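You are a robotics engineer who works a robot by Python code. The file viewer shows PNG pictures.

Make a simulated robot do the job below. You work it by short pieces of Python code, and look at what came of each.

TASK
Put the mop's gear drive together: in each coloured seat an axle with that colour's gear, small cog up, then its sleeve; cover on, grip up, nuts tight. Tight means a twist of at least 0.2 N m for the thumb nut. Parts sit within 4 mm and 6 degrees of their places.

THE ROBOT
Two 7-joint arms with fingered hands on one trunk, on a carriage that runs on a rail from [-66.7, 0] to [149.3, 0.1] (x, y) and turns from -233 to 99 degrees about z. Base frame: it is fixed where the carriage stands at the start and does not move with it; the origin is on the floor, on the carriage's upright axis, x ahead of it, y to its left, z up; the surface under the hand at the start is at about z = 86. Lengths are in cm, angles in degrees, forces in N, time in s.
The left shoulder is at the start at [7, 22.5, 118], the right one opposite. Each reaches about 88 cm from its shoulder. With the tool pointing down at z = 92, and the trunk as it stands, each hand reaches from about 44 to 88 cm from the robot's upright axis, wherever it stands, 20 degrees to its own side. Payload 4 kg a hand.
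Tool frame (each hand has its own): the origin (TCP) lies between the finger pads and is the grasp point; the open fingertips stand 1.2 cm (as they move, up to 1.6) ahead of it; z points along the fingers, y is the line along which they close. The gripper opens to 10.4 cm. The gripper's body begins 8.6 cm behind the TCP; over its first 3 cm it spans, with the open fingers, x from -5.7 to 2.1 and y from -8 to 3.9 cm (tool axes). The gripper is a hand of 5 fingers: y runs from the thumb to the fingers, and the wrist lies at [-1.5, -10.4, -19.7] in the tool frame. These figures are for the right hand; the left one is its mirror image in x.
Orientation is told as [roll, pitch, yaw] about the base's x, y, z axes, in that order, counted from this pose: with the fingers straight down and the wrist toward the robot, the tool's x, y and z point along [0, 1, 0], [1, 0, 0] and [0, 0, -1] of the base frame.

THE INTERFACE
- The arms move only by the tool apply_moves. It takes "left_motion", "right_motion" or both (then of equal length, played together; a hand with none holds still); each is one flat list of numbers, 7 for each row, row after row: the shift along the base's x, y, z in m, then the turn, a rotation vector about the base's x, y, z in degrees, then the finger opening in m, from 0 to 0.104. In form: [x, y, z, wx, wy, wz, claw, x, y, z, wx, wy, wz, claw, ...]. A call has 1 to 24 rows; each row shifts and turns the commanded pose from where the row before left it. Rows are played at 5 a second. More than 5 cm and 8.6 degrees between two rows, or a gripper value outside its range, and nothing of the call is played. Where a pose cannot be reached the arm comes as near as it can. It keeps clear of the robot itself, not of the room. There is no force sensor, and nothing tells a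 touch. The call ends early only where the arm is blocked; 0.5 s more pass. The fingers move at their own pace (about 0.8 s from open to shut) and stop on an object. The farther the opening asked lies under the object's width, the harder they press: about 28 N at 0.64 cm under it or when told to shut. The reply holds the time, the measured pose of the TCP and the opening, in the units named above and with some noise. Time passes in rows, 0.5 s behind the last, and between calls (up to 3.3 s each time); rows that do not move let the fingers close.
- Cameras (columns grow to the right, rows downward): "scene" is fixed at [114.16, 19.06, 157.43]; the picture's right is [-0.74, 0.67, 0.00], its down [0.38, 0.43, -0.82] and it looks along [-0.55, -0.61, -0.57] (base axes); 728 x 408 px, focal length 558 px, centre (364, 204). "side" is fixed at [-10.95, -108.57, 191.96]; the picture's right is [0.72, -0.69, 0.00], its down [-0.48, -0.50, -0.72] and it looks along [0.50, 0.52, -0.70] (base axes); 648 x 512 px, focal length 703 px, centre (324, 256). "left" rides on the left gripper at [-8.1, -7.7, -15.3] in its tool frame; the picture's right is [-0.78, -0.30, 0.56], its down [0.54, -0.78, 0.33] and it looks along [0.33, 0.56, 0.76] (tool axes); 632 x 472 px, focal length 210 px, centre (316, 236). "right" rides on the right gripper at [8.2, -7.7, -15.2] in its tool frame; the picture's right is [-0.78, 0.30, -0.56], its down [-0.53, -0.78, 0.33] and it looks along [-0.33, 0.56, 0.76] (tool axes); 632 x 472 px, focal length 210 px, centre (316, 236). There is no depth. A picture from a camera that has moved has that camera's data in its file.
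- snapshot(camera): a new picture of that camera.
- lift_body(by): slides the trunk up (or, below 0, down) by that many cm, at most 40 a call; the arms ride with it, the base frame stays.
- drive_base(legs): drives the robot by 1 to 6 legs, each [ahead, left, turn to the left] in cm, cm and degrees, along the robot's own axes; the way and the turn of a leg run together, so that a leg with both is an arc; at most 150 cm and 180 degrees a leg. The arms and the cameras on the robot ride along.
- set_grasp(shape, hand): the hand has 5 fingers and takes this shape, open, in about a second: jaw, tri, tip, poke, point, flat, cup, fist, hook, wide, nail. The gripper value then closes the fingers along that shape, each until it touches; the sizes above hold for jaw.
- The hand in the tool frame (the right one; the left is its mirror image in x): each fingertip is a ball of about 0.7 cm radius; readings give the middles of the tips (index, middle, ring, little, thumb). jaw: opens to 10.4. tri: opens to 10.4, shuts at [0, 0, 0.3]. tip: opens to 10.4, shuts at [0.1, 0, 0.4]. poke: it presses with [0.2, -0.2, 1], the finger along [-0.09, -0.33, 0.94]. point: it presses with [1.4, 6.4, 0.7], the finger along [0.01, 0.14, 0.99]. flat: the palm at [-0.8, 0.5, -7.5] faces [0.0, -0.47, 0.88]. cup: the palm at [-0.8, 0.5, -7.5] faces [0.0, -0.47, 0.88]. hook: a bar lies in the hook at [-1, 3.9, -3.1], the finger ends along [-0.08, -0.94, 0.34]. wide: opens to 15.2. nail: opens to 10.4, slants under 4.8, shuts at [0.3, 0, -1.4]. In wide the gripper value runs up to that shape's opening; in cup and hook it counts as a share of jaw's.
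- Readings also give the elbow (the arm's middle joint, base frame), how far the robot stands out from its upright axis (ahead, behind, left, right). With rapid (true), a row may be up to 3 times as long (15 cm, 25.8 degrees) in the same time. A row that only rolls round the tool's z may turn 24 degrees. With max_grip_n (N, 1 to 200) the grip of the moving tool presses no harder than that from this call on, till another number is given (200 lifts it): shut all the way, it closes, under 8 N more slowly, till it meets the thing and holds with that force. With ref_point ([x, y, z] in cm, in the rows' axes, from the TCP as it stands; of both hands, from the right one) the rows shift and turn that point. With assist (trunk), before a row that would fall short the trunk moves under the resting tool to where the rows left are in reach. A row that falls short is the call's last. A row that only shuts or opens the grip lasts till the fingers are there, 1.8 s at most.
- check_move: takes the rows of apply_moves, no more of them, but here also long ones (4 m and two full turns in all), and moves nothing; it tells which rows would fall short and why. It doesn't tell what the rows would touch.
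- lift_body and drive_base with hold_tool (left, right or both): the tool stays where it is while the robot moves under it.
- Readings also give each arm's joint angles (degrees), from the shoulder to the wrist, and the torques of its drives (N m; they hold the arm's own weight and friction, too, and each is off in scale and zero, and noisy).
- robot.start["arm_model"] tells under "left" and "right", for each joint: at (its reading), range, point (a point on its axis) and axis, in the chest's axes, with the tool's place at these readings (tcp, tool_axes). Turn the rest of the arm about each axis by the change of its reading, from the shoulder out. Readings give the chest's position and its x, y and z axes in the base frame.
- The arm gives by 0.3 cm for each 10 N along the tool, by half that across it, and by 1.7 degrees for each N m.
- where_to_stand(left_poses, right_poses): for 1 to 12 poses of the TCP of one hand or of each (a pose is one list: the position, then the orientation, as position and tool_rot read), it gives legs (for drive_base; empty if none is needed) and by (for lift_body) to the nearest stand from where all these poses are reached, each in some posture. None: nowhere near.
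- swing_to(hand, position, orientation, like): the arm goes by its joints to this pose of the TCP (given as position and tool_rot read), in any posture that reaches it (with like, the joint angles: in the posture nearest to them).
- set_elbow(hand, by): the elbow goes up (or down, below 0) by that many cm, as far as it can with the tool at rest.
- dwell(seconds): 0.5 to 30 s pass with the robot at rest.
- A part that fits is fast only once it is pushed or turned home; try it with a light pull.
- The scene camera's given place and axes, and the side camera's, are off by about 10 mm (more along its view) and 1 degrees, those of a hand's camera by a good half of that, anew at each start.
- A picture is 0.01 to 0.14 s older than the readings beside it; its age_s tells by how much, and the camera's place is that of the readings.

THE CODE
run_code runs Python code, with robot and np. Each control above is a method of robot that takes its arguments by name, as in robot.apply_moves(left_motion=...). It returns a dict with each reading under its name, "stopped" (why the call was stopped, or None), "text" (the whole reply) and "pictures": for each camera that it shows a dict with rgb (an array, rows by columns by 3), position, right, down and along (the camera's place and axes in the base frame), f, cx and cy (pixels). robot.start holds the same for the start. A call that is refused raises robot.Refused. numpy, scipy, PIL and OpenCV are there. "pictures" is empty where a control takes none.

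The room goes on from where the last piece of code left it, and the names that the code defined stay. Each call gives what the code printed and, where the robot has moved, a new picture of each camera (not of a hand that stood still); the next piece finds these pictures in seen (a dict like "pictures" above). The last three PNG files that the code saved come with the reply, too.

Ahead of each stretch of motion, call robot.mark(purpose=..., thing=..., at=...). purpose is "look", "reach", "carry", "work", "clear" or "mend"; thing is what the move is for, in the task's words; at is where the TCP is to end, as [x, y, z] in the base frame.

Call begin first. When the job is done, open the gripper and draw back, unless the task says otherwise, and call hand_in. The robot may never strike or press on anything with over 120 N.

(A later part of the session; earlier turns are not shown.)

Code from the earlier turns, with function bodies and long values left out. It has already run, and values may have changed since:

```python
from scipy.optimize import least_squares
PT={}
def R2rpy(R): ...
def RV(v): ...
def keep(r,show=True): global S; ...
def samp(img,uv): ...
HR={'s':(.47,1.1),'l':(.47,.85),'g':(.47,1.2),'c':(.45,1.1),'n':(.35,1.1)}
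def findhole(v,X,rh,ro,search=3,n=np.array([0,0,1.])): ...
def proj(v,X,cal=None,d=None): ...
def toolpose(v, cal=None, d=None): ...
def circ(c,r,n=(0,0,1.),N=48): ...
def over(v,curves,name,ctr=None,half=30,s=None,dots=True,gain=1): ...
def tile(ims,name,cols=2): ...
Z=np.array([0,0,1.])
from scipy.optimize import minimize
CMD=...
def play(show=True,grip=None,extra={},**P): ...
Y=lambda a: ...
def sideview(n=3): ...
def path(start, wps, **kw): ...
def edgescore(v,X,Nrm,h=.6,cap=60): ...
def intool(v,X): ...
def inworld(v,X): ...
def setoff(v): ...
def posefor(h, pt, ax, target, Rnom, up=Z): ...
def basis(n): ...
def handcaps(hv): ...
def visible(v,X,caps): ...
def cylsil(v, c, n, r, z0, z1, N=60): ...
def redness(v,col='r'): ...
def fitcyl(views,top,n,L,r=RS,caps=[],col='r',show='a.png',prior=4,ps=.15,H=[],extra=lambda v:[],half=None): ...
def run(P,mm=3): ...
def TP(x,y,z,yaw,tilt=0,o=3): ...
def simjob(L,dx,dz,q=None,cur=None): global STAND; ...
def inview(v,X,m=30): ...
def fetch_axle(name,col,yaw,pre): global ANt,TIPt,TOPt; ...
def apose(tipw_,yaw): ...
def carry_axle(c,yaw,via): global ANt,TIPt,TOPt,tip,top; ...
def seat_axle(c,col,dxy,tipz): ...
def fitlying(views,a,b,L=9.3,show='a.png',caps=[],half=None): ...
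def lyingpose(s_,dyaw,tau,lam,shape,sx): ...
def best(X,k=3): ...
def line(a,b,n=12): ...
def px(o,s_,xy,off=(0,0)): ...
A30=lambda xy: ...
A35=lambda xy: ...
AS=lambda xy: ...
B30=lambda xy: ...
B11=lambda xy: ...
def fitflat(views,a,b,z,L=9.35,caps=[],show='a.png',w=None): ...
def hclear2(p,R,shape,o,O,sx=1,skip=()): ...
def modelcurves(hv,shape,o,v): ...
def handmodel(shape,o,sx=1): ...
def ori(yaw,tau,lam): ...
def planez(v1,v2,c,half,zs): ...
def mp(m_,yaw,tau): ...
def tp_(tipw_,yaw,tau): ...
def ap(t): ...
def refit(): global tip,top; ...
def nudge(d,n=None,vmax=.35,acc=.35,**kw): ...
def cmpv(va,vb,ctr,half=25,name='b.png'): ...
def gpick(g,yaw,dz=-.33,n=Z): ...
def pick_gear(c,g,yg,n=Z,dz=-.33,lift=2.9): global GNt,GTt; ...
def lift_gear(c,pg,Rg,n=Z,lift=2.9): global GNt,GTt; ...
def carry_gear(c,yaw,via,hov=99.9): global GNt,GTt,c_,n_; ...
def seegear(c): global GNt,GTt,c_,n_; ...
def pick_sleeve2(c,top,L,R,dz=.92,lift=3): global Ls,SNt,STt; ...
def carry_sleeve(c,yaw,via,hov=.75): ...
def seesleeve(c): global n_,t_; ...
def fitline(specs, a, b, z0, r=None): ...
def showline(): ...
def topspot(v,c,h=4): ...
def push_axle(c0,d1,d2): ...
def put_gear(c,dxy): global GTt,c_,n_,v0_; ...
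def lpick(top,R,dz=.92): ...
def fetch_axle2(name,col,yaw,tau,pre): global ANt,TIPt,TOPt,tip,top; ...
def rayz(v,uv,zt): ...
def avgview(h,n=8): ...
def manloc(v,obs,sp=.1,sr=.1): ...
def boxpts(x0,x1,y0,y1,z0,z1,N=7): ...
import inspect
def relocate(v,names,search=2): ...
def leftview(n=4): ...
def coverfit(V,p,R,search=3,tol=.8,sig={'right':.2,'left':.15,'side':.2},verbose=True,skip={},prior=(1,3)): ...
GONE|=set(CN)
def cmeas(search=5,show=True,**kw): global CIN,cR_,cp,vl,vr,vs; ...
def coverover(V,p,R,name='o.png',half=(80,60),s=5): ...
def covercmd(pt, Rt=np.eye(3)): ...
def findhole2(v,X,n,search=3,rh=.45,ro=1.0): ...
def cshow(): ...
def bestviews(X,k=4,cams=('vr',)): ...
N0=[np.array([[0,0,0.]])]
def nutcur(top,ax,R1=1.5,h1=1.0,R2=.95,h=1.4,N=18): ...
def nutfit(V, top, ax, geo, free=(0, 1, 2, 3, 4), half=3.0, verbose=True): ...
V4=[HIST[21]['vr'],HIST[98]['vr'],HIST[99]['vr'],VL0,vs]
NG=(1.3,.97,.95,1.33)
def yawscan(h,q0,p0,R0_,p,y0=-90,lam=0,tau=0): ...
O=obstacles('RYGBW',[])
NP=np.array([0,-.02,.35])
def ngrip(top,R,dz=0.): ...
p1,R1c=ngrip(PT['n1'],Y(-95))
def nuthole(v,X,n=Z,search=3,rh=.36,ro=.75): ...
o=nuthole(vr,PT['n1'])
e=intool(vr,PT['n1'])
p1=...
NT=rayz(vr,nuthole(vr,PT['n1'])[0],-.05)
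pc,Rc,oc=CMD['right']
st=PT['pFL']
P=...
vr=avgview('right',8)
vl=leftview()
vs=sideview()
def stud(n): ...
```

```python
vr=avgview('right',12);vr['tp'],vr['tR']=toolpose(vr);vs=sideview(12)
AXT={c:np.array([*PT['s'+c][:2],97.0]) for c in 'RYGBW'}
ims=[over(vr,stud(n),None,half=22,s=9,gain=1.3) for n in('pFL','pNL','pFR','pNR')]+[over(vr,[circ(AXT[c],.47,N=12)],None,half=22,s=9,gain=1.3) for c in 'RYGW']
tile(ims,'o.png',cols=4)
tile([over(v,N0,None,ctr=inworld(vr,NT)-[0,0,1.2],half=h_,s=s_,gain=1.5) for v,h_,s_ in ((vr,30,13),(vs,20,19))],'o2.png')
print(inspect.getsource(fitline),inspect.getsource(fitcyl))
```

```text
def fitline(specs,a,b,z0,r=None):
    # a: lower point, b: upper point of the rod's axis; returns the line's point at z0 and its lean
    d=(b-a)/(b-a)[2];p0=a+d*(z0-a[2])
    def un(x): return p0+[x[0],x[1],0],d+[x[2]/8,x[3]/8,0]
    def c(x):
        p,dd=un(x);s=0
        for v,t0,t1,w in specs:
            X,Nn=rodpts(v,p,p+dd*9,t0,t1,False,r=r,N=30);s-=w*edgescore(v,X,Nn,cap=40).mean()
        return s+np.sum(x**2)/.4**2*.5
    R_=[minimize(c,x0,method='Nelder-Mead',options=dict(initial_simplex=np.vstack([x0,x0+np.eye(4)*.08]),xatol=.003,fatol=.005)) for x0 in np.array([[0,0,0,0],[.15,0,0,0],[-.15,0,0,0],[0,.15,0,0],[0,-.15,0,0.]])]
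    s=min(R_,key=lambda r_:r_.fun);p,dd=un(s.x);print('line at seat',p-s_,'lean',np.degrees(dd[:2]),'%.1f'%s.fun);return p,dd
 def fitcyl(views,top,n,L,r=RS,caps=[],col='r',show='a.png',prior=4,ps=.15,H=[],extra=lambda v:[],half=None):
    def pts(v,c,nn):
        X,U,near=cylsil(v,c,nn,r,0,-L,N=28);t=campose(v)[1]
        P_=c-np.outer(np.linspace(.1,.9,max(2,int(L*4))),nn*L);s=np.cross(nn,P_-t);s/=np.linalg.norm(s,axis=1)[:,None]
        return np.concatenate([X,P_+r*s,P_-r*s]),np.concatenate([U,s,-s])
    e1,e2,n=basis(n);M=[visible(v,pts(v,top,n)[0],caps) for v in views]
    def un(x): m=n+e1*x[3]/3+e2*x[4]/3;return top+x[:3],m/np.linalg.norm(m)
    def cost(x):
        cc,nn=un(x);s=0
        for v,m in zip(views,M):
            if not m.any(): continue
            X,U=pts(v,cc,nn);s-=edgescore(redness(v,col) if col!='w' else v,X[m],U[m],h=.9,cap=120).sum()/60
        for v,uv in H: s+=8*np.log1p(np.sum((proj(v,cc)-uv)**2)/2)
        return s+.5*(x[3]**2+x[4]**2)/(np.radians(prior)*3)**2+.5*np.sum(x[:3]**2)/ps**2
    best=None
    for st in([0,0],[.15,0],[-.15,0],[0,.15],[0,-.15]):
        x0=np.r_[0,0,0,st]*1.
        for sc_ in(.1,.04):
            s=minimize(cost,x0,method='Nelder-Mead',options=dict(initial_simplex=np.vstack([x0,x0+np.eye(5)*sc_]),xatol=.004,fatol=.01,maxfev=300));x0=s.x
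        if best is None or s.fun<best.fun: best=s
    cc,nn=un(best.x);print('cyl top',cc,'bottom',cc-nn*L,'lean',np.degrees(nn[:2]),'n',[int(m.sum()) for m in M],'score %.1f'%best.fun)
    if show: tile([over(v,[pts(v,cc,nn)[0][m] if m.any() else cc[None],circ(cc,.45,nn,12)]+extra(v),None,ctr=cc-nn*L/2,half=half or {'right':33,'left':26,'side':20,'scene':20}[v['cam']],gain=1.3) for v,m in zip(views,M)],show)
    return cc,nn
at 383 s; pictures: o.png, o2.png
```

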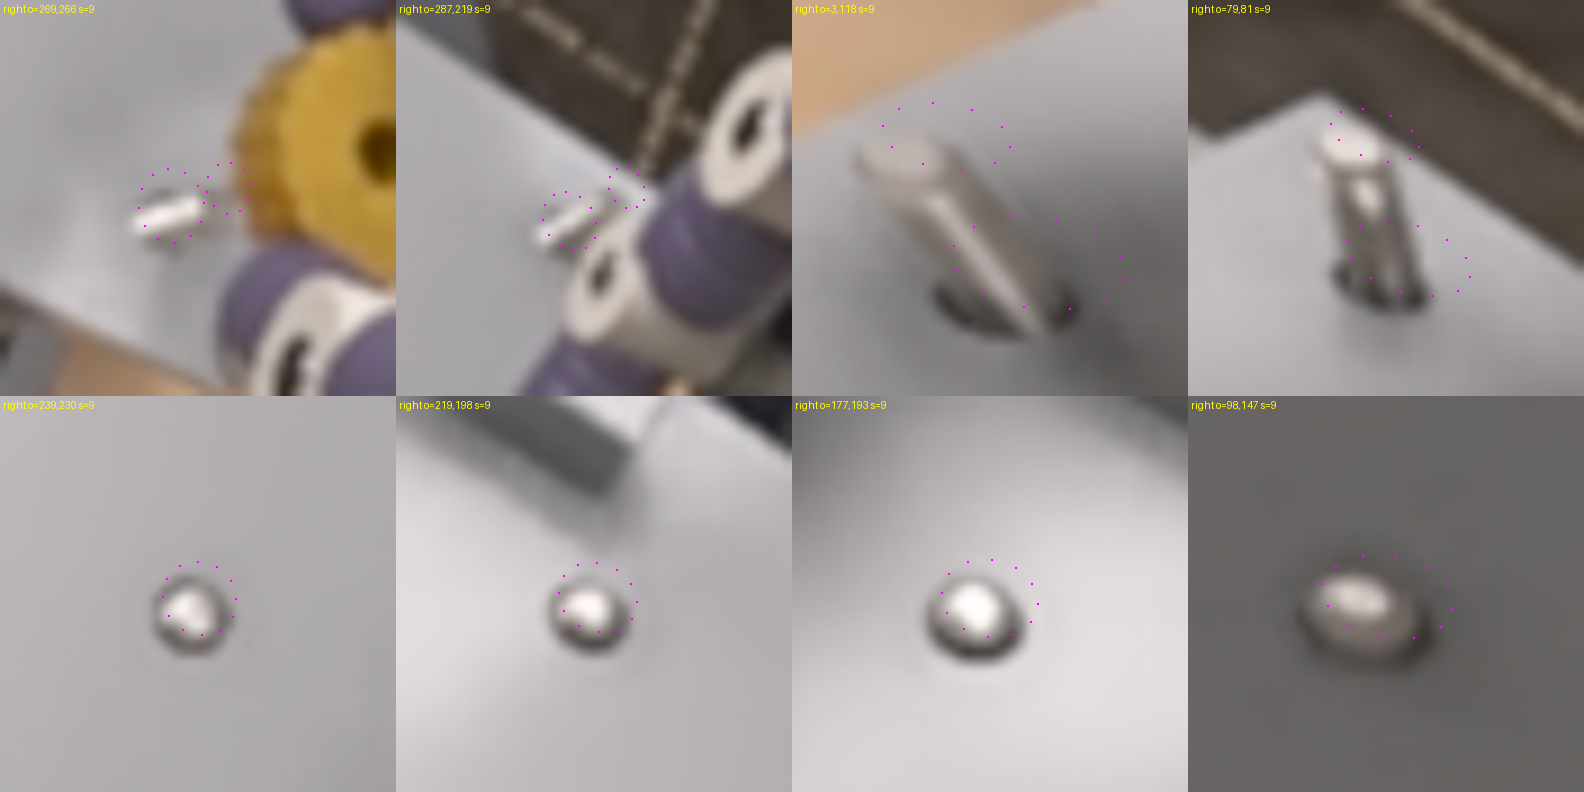

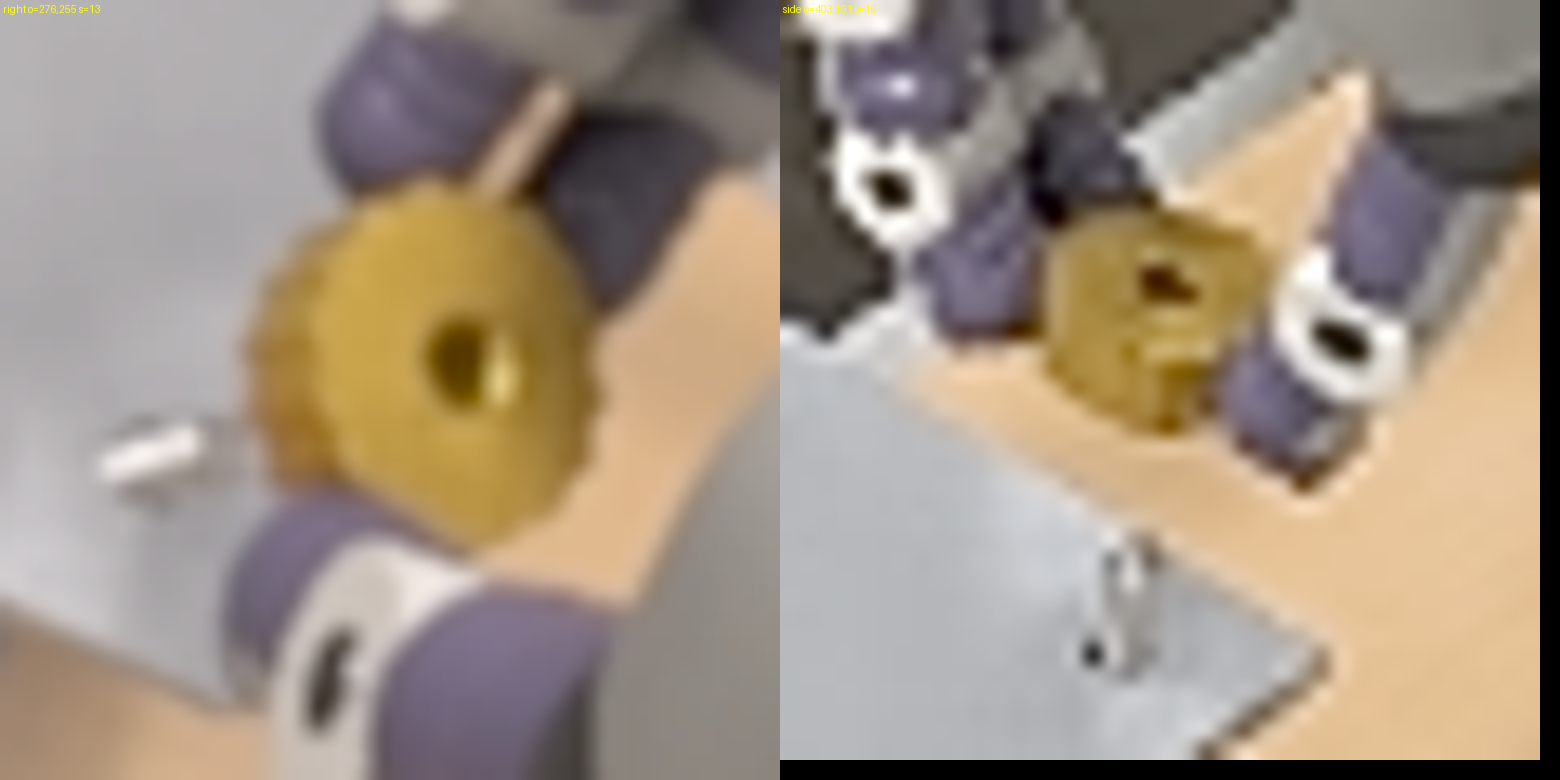

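```python
ST={n:np.array([*PT[n][:2],98.5]) for n in('pFL','pNL','pFR','pNR')}
manloc(vr,[(AXT['R'],(260.4,254.6),.4),(AXT['Y'],(240.6,222.3),.4),(AXT['G'],(197.4,217.8),.4),(AXT['W'],(117.6,171.6),.5),(ST['pFR'],(15.3,135.6),.5),(ST['pNR'],(97.0,97.2),.5)],.15,.15)
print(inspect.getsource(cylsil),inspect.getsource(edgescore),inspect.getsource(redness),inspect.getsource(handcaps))
top=inworld(vr,NT)
ims=[]
for a in ((0,0),(8,0),(8,6),(12,0)):
    n_=RV(vr['tR'][:,1]*a[0])@RV(vr['tR'][:,0]*a[1])@(-vr['tR'][:,2]);print(n_)
    ims+=[over(v,nutcur(top,n_,*NG)[:2]+stud('pFL'),None,ctr=top-[0,0,1],half=h_,s=s_,gain=1.5) for v,h_,s_ in ((vr,28,7),(vs,14,14))]
tile(ims,'o.png',cols=4)
```

```text
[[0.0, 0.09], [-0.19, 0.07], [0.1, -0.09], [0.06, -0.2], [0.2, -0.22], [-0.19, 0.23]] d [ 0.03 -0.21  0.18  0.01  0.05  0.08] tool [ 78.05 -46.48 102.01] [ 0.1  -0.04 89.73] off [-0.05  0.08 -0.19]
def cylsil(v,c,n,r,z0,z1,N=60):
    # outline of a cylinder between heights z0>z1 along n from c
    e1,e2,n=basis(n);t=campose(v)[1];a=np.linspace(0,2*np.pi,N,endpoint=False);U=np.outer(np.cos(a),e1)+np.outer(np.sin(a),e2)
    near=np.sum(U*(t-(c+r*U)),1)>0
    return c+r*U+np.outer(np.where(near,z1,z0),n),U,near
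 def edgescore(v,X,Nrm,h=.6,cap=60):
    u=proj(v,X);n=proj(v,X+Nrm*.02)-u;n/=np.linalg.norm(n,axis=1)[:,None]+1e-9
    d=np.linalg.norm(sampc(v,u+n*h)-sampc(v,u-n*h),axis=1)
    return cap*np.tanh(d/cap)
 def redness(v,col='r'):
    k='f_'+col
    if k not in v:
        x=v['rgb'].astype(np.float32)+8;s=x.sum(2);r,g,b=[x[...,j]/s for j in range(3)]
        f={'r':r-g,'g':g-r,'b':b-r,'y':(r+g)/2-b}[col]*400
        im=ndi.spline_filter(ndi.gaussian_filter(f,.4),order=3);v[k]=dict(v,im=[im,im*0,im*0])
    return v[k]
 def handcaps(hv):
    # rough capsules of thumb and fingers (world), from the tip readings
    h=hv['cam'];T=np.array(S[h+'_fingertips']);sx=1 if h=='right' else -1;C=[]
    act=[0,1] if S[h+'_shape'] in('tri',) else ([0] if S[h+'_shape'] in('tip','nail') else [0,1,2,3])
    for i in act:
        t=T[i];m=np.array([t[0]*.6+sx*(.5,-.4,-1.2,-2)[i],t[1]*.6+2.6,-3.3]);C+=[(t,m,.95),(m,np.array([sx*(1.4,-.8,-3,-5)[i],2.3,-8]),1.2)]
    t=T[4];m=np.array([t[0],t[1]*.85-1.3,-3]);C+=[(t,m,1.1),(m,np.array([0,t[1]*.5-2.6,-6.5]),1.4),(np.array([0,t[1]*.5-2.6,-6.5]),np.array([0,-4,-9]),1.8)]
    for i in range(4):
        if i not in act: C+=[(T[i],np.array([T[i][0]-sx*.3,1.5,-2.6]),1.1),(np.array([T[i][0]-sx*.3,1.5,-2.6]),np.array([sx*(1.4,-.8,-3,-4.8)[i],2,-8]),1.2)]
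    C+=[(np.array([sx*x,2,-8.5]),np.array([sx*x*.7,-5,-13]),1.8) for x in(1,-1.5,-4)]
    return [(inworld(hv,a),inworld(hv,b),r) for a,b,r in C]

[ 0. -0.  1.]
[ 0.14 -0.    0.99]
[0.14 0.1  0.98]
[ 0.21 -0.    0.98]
at 383 s; pictures: o.png
```

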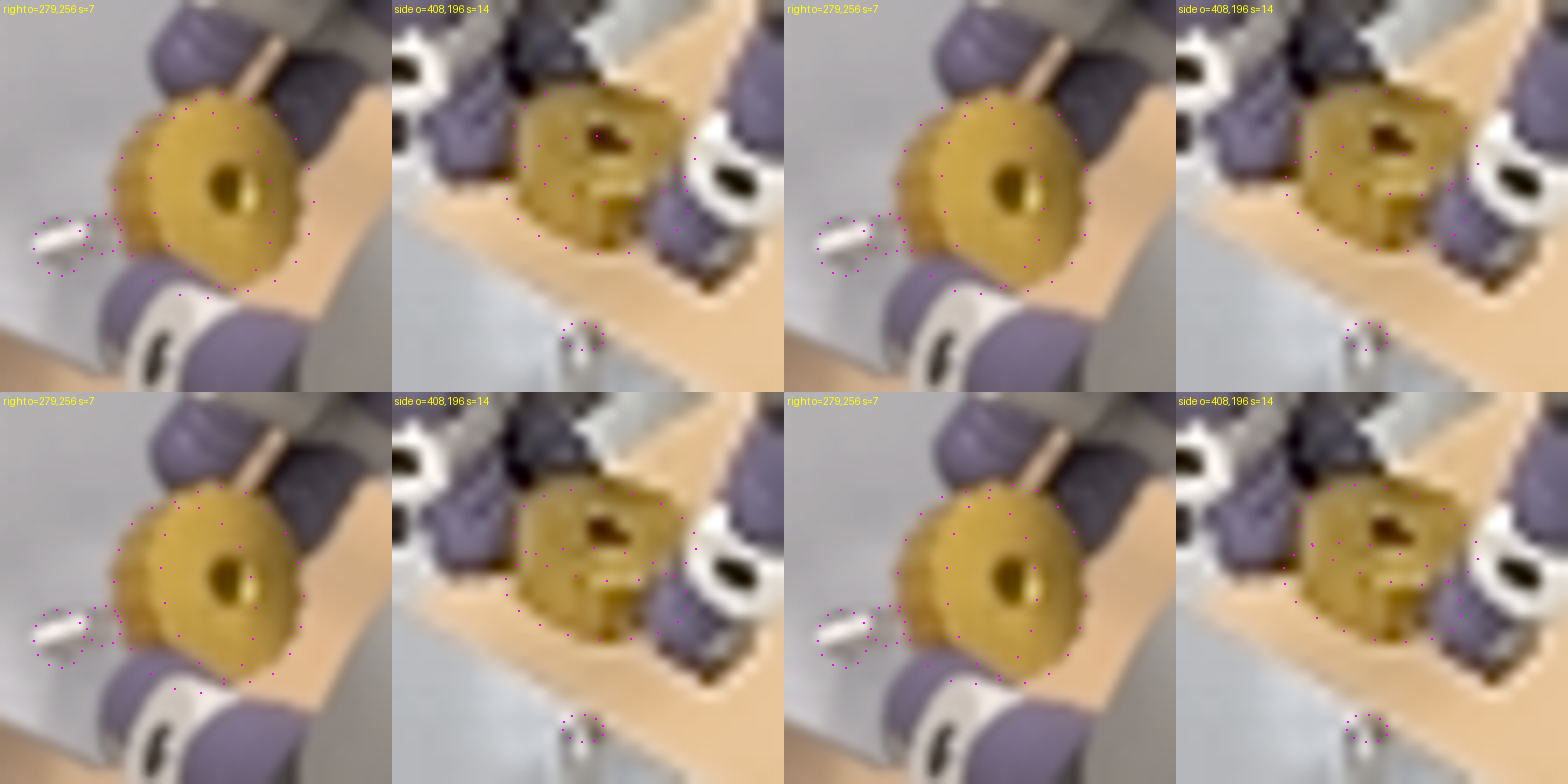

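```python
def fitnut(views,top,n,caps=[],prior=5,ps=.15,show='o.png',R1=1.29,h1=.97,extra=lambda v:[],H=[]):
    e1,e2,n=basis(n)
    def pts(v,c,nn):
        X,U,near=cylsil(v,c,nn,R1,0,-h1,N=48);Xi=c+R1*U;return X,U,Xi,near
    M=[]
    for v in views:
        X,U,Xi,near=pts(v,top,n);M.append((visible(v,X,caps),visible(v,Xi,caps)&near))
    def un(x): m=n+e1*x[3]/2+e2*x[4]/2;return top+x[:3],m/np.linalg.norm(m)
    def cost(x):
        cc,nn=un(x);s=0
        for v,(m,mi) in zip(views,M):
            X,U,Xi,_=pts(v,cc,nn)
            if m.any(): s-=edgescore(redness(v,'y'),X[m],U[m],h=.9,cap=120).sum()/60+edgescore(v,X[m],U[m],h=.8,cap=60).sum()/120
            if mi.any(): s-=edgescore(v,Xi[mi],U[mi],h=.9,cap=50).sum()/30
        for v,uv in H: s+=4*np.log1p(np.sum((proj(v,cc)-uv)**2)/1)
        return s+.5*(x[3]**2+x[4]**2)/(np.radians(prior)*2)**2+.5*np.sum(x[:3]**2)/ps**2
    best=None
    for st in([0,0],[.15,0],[-.15,0],[0,.15],[0,-.15]):
        x0=np.r_[0,0,0,st]*1.
        for sc_ in(.1,.04):
            s=minimize(cost,x0,method='Nelder-Mead',options=dict(initial_simplex=np.vstack([x0,x0+np.eye(5)*sc_]),xatol=.004,fatol=.01,maxfev=300));x0=s.x
        if best is None or s.fun<best.fun: best=s
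    cc,nn=un(best.x);print('nut top',cc,'bottom',cc-nn*1.33,'lean',np.degrees(nn[:2]),[(int(a.sum()),int(b.sum())) for a,b in M],'score %.1f'%best.fun)
    if show: tile([over(v,[np.r_[pts(v,cc,nn)[0][m],pts(v,cc,nn)[2][mi],cc[None]],circ(cc,.36,nn,10)]+extra(v),None,ctr=cc-nn*.7,half={'right':28,'left':20,'side':16}[v['cam']],s={'right':10,'left':14,'side':17}[v['cam']],gain=1.4) for v,(m,mi) in zip(views,M)],show,cols=3)
    return cc,nn
def tipcaps(hv,r=.72):
    C=handcaps(hv);T=np.array(S['right_fingertips']);out=[]
    for a,b,rr_ in C:
        tip=min(np.linalg.norm(intool(hv,a)-T[i]) for i in(0,1,4))<1e-3
        out.append((a,b,r if tip else rr_))
    return out
ntop,nax=fitnut([vr,vs],inworld(vr,NT),-vr['tR'][:,2],tipcaps(vr),extra=lambda v:stud('pFL'));print(intool(vr,ntop),nax@vr['tR'])
_=fitnut([vr],inworld(vr,NT),-vr['tR'][:,2],tipcaps(vr),show=None)
```

```text
nut top [ 78.03 -46.49 102.18] bottom [ 78.06 -46.53 100.85] lean [-1.27  1.95] [(23, 14), (29, 13)] score -97.4
[ 0.02 -0.   -0.17] [ 0.02  0.03 -1.  ]
nut top [ 78.11 -46.4  101.94] bottom [ 78.05 -46.43 100.61] lean [2.31 1.12] [(23, 14)] score -44.4
at 383 s; pictures: o.png
```

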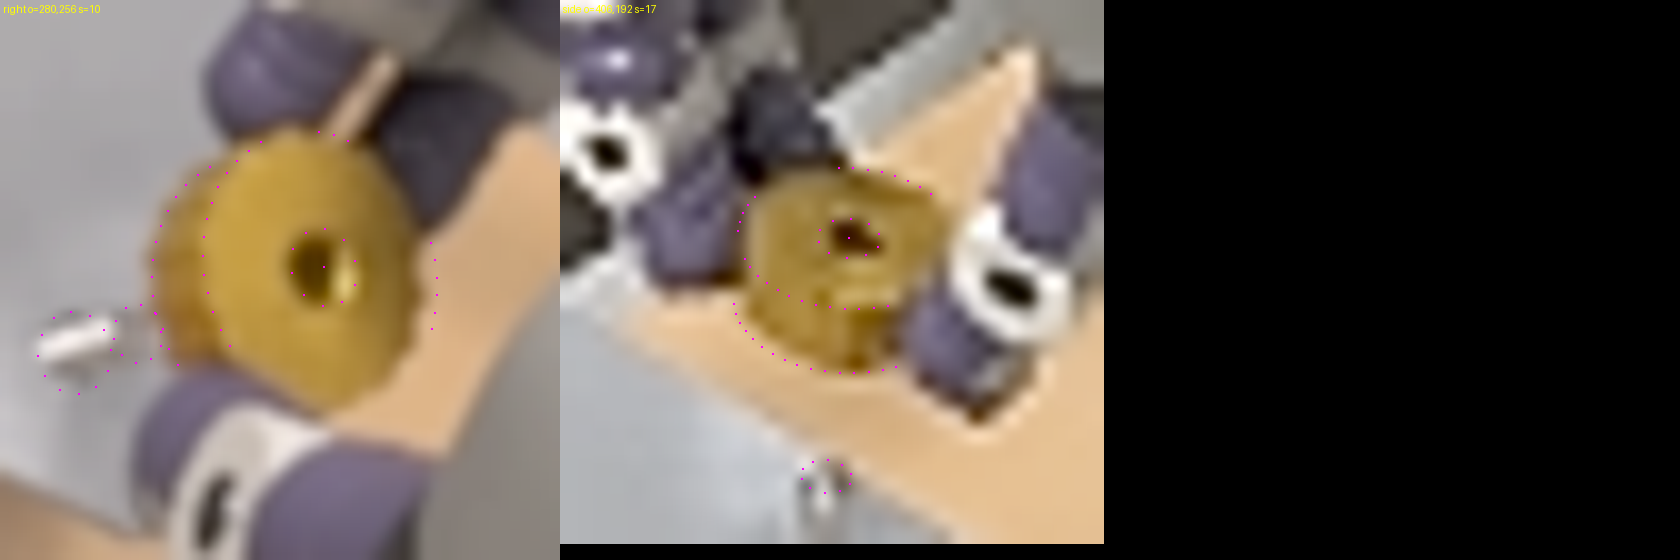

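```python
def ptfit(obs,top,n,ps=.2,prior=8,R1=1.28,h1=.97):
    # obs: (view, height below top (or None for the centre), pixel, sigma)
    e1,e2,n=basis(n)
    def un(x): m=n+e1*x[3]+e2*x[4];return top+x[:3],m/np.linalg.norm(m)
    def f(x):
        c,nn=un(x);r=[]
        for v,h,uv,s in obs:
            if h is None: r+=list((proj(v,c)-uv)/s);continue
            U=proj(v,circ(c-nn*h,R1,nn,360));d=np.hypot(*(U-uv).T);k=d.argmin();t=U[(k+1)%360]-U[k-1];t/=np.linalg.norm(t);r.append(np.cross(t,np.array(uv)-U[k])/s)
        return np.r_[r,x[:3]/ps,x[3:]/np.radians(prior)]
    s=least_squares(f,np.zeros(5),diff_step=None,x_scale=.1,loss='soft_l1',f_scale=2);c,nn=un(s.x)
    print('top',c,'bottom',c-nn*1.33,'lean',np.degrees(nn[:2]),'res',f(s.x).round(1).tolist());return c,nn
import warnings;warnings.filterwarnings('ignore')
u=lambda x,y:np.array([276+x/13,255+y/13]);us=lambda x,y:np.array([403+(x-780)/19,191+y/19])
ob=[(vr,0,u(*q),.4) for q in[(310,330),(315,400),(335,240),(370,195),(430,180),(490,195),(540,230),(575,290),(598,350),(597,400),(585,460),(545,515),(485,548)]]+[(vr,.97,u(*q),.4) for q in[(245,350),(250,410),(280,485),(265,280),(310,225)]]+[(vr,None,u(472,365),.5)]
obs_=[(vs,None,us(1170,285),.3)]+[(vs,0,us(*q),.4) for q in[(1042,280),(1075,225),(1150,203),(1240,228),(1275,280)]]+[(vs,.97,us(*q),.4) for q in[(1050,360),(1100,412),(1165,435)]]
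ptfit(ob,inworld(vr,NT),Z);ntop,nax=ptfit(ob+obs_,inworld(vr,NT),Z);print(intool(vr,ntop),nax@vr['tR'])
tile([over(v,nutcur(ntop,nax,*NG,N=30)[:2]+stud('pFL'),None,ctr=ntop-[0,0,1],half=h_,s=s_,gain=1.5) for v,h_,s_ in ((vr,28,12),(vs,14,24))],'o.png')
```

```text
top [ 78.04 -46.42 101.96] bottom [ 78.   -46.46 100.63] lean [1.73 1.75] res [0.2, 0.7, 0.6, 1.8, 0.7, -0.1, -0.1, -1.1, -0.2, -0.7, -0.2, 0.0, 1.5, -0.9, -1.2, -0.9, -0.7, 0.5, -1.7, -1.1, -0.5, 0.2, -0.5, 0.2, 0.2]
top [ 77.89 -46.57 102.31] bottom [ 77.83 -46.64 100.98] lean [2.54 3.03] res [0.5, 1.0, 0.7, 1.6, 0.4, -0.4, -0.4, -1.4, -0.7, -1.4, -1.2, -1.3, 0.5, -1.4, -1.7, -1.6, -1.1, 0.3, -1.3, -0.9, -1.9, 0.2, -0.8, 0.5, 1.5, 1.1, -0.7, -2.8, -1.5, 0.1, -1.2, -0.5, 1.3, 0.3, 0.4]
[ 0.16 -0.09 -0.3 ] [-0.04  0.05 -1.  ]
at 383 s; pictures: o.png
```

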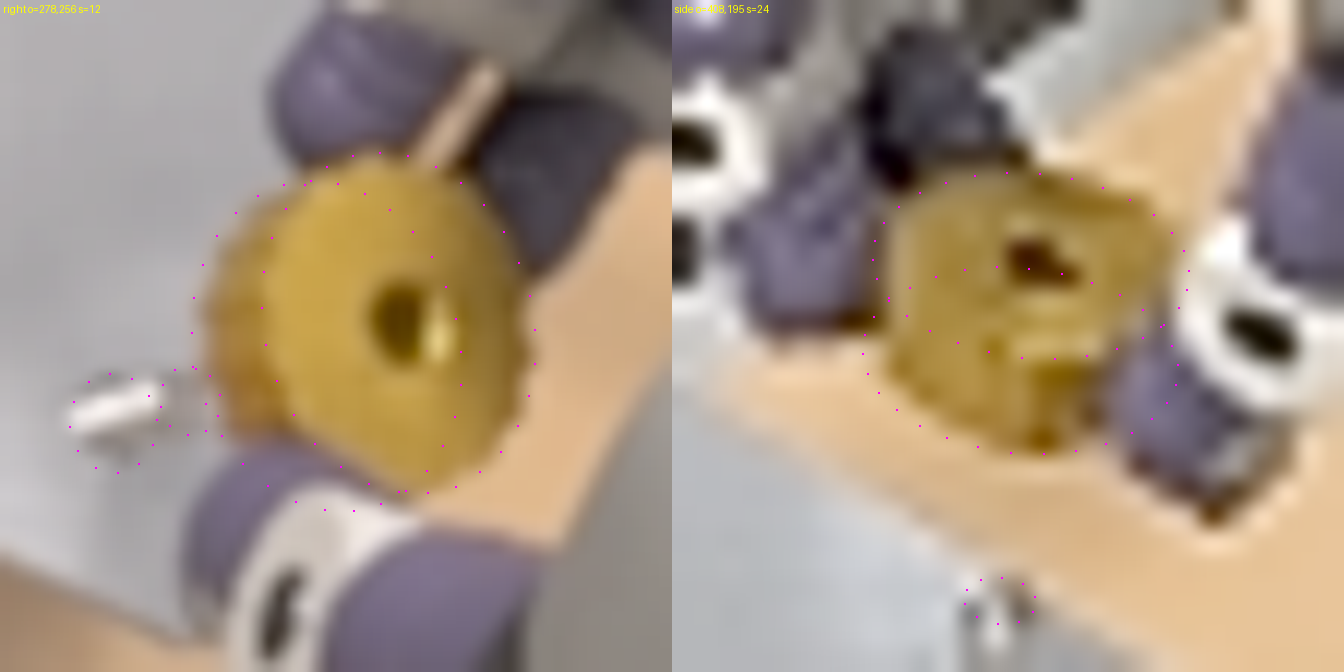

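```python
def tracklm(v,ref,pts,rad=.9,search=3,sp=.15,sr=.1,sig=.25):
    g=v['rgb'].astype(float).mean(2);g0=ref['rgb'].astype(float).mean(2);obs=[]
    xy=np.stack(np.meshgrid(np.linspace(-1,1,25),np.linspace(-1,1,25)),-1).reshape(-1,2);xy=xy[np.hypot(*xy.T)<=1]*rad
    for X in pts:
        W=X+np.c_[xy,np.zeros(len(xy))]
        if not(inview(v,X,12) and inview(ref,X,12)): continue
        T=samp(g0,proj(ref,W));T=T-T.mean();T/=np.linalg.norm(T);U=proj(v,W);c=np.zeros(2)
        for st_,rg in((.5,search),(.1,.5)):
            d=np.arange(-rg,rg+.01,st_);G=np.stack(np.meshgrid(d,d),-1).reshape(-1,1,2)+c;I=samp(g,G+U);I=I-I.mean(1,keepdims=True);sc=I@T/np.linalg.norm(I,axis=1);c=G[sc.argmax(),0]
        if sc.max()>.7: obs.append((X,proj(v,X)+c,sig))
    print(len(obs),'tracked',end=' ');return manloc(v,obs,sp,sr)
REF=vr;NT=np.array([.03,.03,-.05]);NAXt=np.array([-.03,.035,-1.]);NAXt/=np.linalg.norm(NAXt);NB=NT-NAXt*1.33
setoff(vr)
p1,R1c=posefor('right',NB,NAXt*.5+np.array([0,0,-.5]),ST['pFL']+[0,0,.35],Y(90));print(p1,R2rpy(R1c))
run(path(CMD['right'],[(p1,R1c,None)],vmax=.7,acc=.3))
vr=avgview('right',8);tracklm(vr,REF,list(AXT.values()));vs=sideview(8);vl=leftview()
print('nut bottom',inworld(vr,NB),'stud',ST['pFL']);print(nuthole(vr,inworld(vr,NT)),nuthole(REF,inworld(REF,NT)))
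def nshow(n,half=45,s=6): tile([over(v,nutcur(inworld(vr,NT),vr['tR']@NAXt,*NG)[:2]+stud(n),None,half=half,s=s,gain=1.4) for v in (vr,vl,vs)],'o.png',cols=3)
nshow('pFL',30,9)
```

```text
[ 78.2  -46.66 100.32] [-0.97 -0.95 90.28]
5 [  69.    7.  -87.   64.  104. -102. -122.] marg 12.6 j2 8 clear 12.9 every row is in reach
t 384.9 right pos [ 78.07 -46.52 100.22] err [-0.13  0.14 -0.1 ] rot [-0.6, -1.1, 90.2] rerr [ 0.14  0.37 -0.07] open 1.98 
  tips [[0.91, 1.51, 0.3], [-0.89, 1.55, 0.38], [-2.47, -0.52, -6.44], [-3.77, -0.48, -7.12], [0.12, -1.71, 0.33]] 
  q [69.3, 7.1, -86.5, 63.5, 103.4, -102.2, -121.9] tau [20.19, -1.36, 5.33, 1.6, 0.73, -0.39, 0.13]
5 tracked [[-0.12, 0.12], [0.11, -0.02], [-0.23, 0.09], [0.02, -0.35], [0.19, 0.09]] d [-0.01 -0.06  0.22 -0.02  0.03  0.06] tool [ 78.1  -46.54 100.09] [-0.79 -0.98 90.07] off [-0.1   0.12 -0.23]
nut bottom [ 78.05 -46.54  98.81] stud [ 78.1  -46.57  98.5 ]
(array([311.63, 282.19]), 39) (array([311.25, 282.55]), 59)
at 385 s; pictures: scene, right, side, o.png
```

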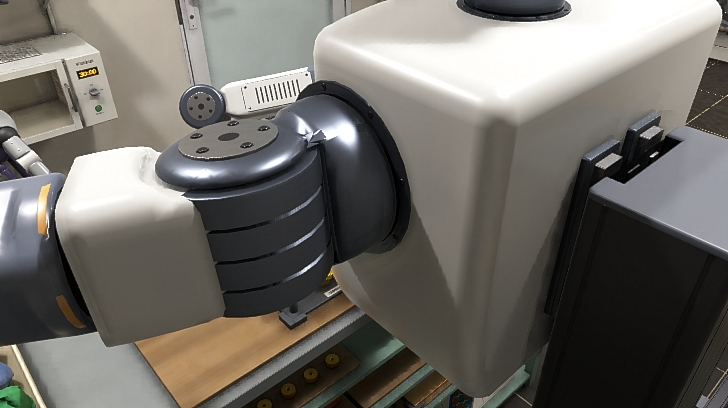

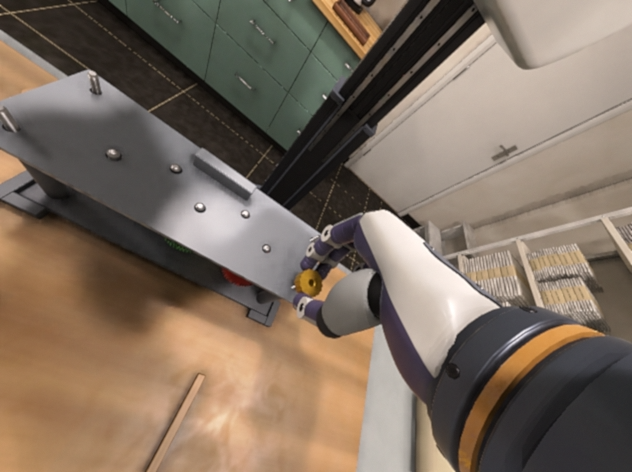

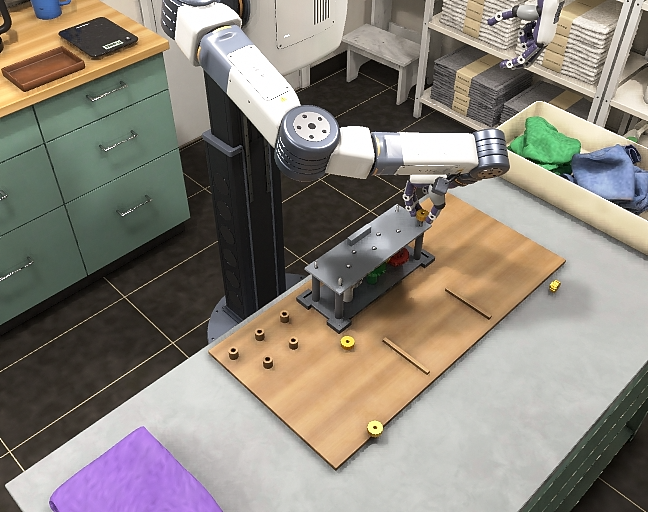

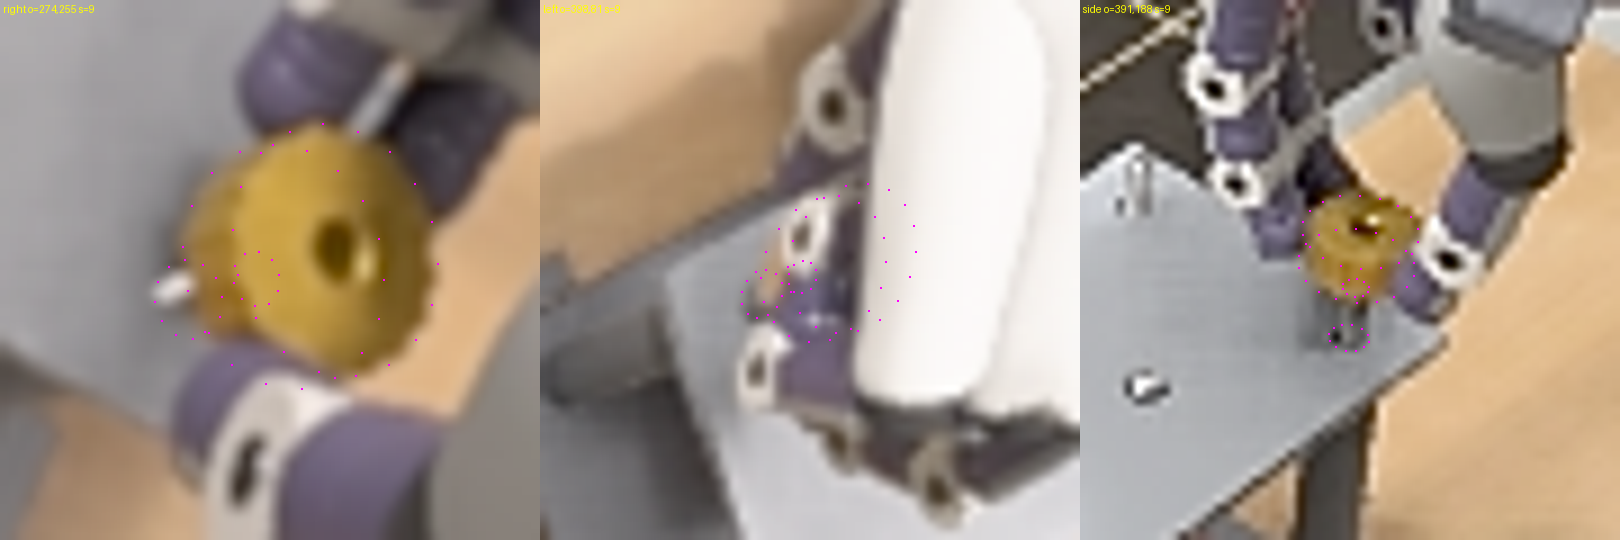

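```python
u=lambda x,y:np.array([274+x/9,255+y/9])
ob=[(vr,0,u(*q),.4) for q in[(233,200),(238,260),(255,150),(315,123),(370,140),(410,180),(433,260),(425,320),(385,362),(350,375)]]+[(vr,.97,u(*q),.4) for q in[(183,240),(195,300),(225,335),(195,190),(225,160)]]+[(vr,None,u(345,252),.5)]
for ps in(.2,.08):
    ntop,nax=ptfit(ob,inworld(vr,NT),Z,ps=ps);print(intool(vr,ntop),nax@vr['tR'])
tile([over(v,nutcur(ntop,nax,*NG,N=30)[:2]+stud('pFL'),None,ctr=ntop-[0,0,1],half=h_,s=s_,gain=1.5) for v,h_,s_ in ((vr,28,12),(vs,14,24))],'o.png')
T=np.mean([robot.snapshot(camera='side')['right_fingertips'] for _ in range(6)],0) if 'right_fingertips' in robot.snapshot(camera='side') else None
print(T,robot.snapshot(camera='side').keys())
```

```text
top [ 78.03 -46.49 100.16] bottom [ 78.01 -46.55  98.84] lean [0.47 2.73] res [1.0, -0.3, 1.3, 0.1, -0.4, -0.2, -0.7, 0.4, 0.1, 1.3, 0.3, -0.8, -3.5, 0.9, 0.1, -1.5, -1.8, -0.2, 0.1, 0.1, 0.1, 0.3]
[ 0.08  0.05 -0.08] [-0.02  0.06 -1.  ]
top [ 78.04 -46.48 100.14] bottom [ 78.03 -46.54  98.81] lean [0.48 2.48] res [1.0, -0.3, 1.4, 0.2, -0.3, -0.2, -0.7, 0.4, 0.1, 1.2, 0.3, -0.8, -3.5, 1.0, 0.2, -1.5, -1.8, -0.5, 0.4, 0.1, 0.1, 0.3]
[ 0.07  0.06 -0.06] [-0.02  0.06 -1.  ]
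None dict_keys(['stopped', 'text', 'taken', 'pictures'])
at 385 s; pictures: o.png
```

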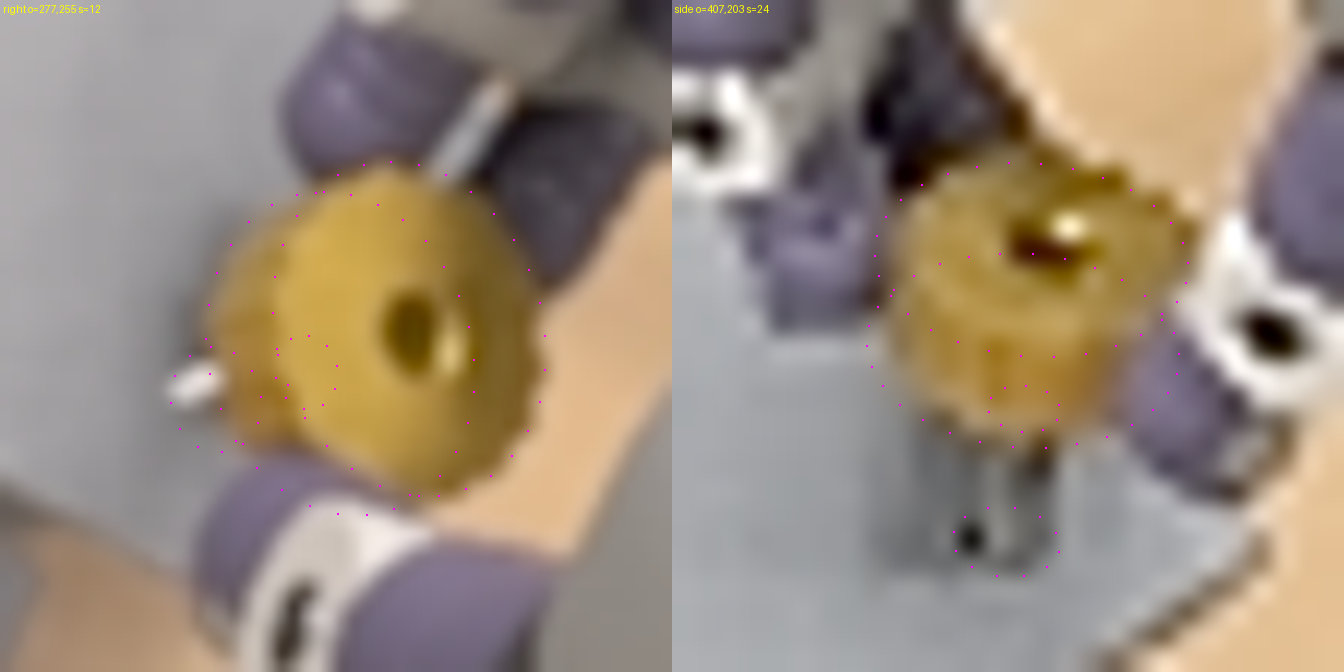

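```python
NT=np.array([.03,.05,-.07]);NB=NT-NAXt*1.33;va=vr
nudge([.04,-.02,-.65],vmax=.2,acc=.2)
vr=avgview('right',8);tracklm(vr,REF,list(AXT.values()));vs=sideview(8);vl=leftview()
print('nut bottom',inworld(vr,NB),'stud',ST['pFL']);print(nuthole(vr,inworld(vr,NT)),nuthole(va,inworld(va,NT)))
nshow('pFL',30,9)
```

```text
t 386.2 right pos [ 78.15 -46.75  99.64] err [-0.09 -0.07 -0.03] rot [-0.6, -1.1, 90.2] rerr [ 0.14  0.37 -0.07] open 1.85 
  tips [[0.91, 1.51, 0.3], [-0.96, 1.46, 0.27], [-2.47, -0.52, -6.44], [-3.77, -0.48, -7.12], [-0.01, -1.75, 0.28]] 
  q [68.8, 6.6, -86.7, 62.5, 102.9, -101.9, -122.7] tau [20.29, -2.7, 5.5, 1.11, 0.7, -0.21, 0.07]
5 tracked [[-0.09, 0.19], [-0.01, -0.03], [-0.27, -0.02], [0.24, -0.21], [0.1, 0.04]] d [-0.   -0.18  0.15 -0.01  0.03  0.1 ] tool [ 78.16 -46.61  99.46] [-0.69 -0.92 90.14] off [-0.08  0.06 -0.21]
nut bottom [ 78.11 -46.59  98.2 ] stud [ 78.1  -46.57  98.5 ]
(array([313.32, 282.  ]), 21) (array([311.62, 282.2 ]), 36)
at 386 s; pictures: scene, right, side, o.png
```

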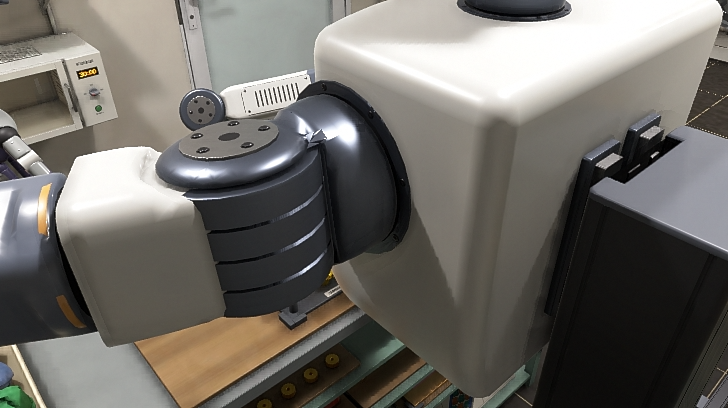

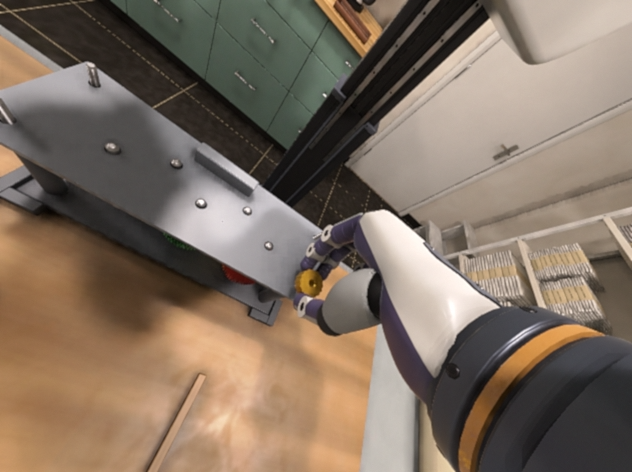

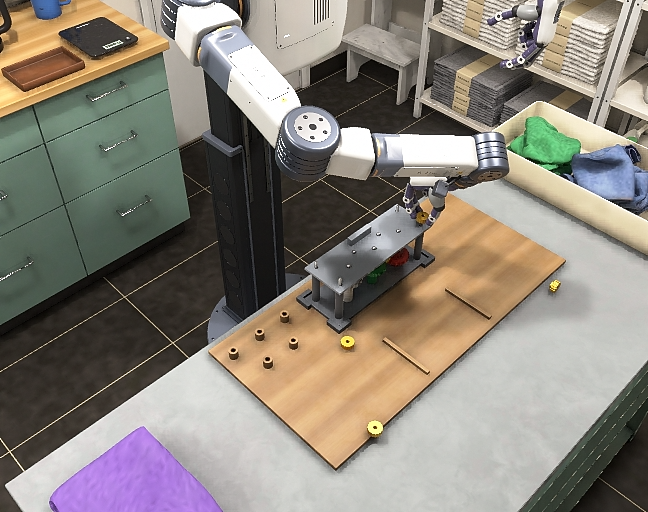

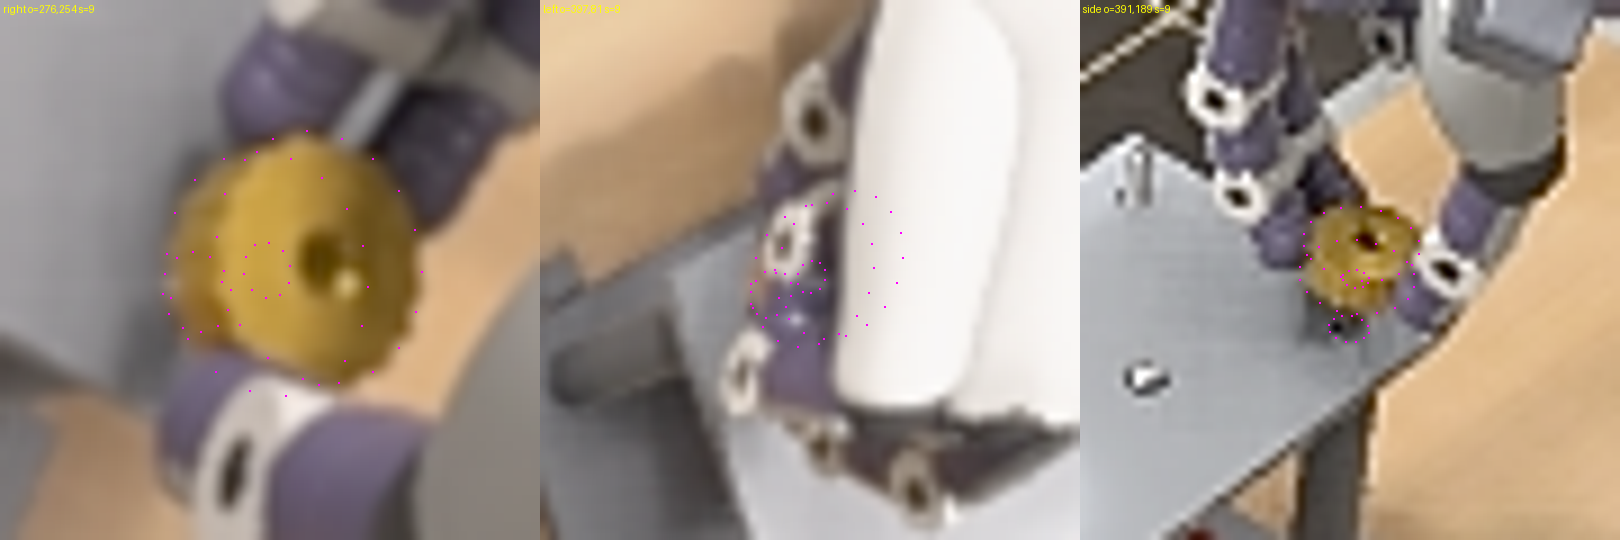

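```python
def nutshift(v,v0):
    def ym(w):
        x=w['rgb'].astype(float)+8;return np.clip(((x[...,1]-x[...,2])/x.sum(2)-.08)/.1,0,1)
    g,g0=ym(v),ym(v0);c=np.array([310.5,283.]);xy=np.stack(np.meshgrid(np.arange(-20,8),np.arange(-17,17)),-1).reshape(-1,2)+c
    xy=xy[np.hypot(*(xy-[312,283]).T)>6];T=samp(g0,xy);d=np.arange(-4,4.01,.1);G=np.stack(np.meshgrid(d,d),-1).reshape(-1,1,2)
    e=((samp(g,G+xy)-T)**2).mean(1);return G[e.argmin(),0].round(1)
print(nutshift(vr,va),nutshift(vr,REF));vb=vr
print('px per cm up',proj(vr,inworld(vr,NT-[0,0,1]))-proj(vr,inworld(vr,NT)))
nudge([0,0,-.4],vmax=.2,acc=.2)
vr=avgview('right',8);tracklm(vr,REF,list(AXT.values()));vs=sideview(8);vl=leftview()
print('nut bottom',inworld(vr,NB),'shift',nutshift(vr,vb))
nshow('pFL',30,9)
```

```text
[0.2 0.1] [-0.3  0.1]
px per cm up [ 6.02 -1.83]
t 387.0 right pos [ 78.22 -46.65  99.09] err [-0.02  0.03 -0.18] rot [-0.6, -1.1, 90.2] rerr [ 0.14  0.37 -0.07] open 1.85 
  tips [[0.91, 1.51, 0.3], [-0.96, 1.46, 0.27], [-2.47, -0.52, -6.44], [-3.77, -0.48, -7.12], [-0.01, -1.75, 0.28]] 
  q [68.5, 6.5, -86.8, 62.1, 102.6, -101.7, -123.0] tau [19.54, -3.11, 5.09, 0.56, 0.62, -0.19, 0.03]
5 tracked [[-0.1, 0.13], [0.08, 0.11], [-0.2, -0.08], [0.11, -0.28], [0.11, 0.07]] d [ 0.08 -0.18  0.15 -0.01  0.04  0.09] tool [ 78.15 -46.59  99.09] [-0.69 -1.09 90.21] off [-0.09  0.08 -0.18]
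nut bottom [ 78.09 -46.57  97.83] shift [-0.1  0. ]
at 387 s; pictures: scene, right, side, o.png
```

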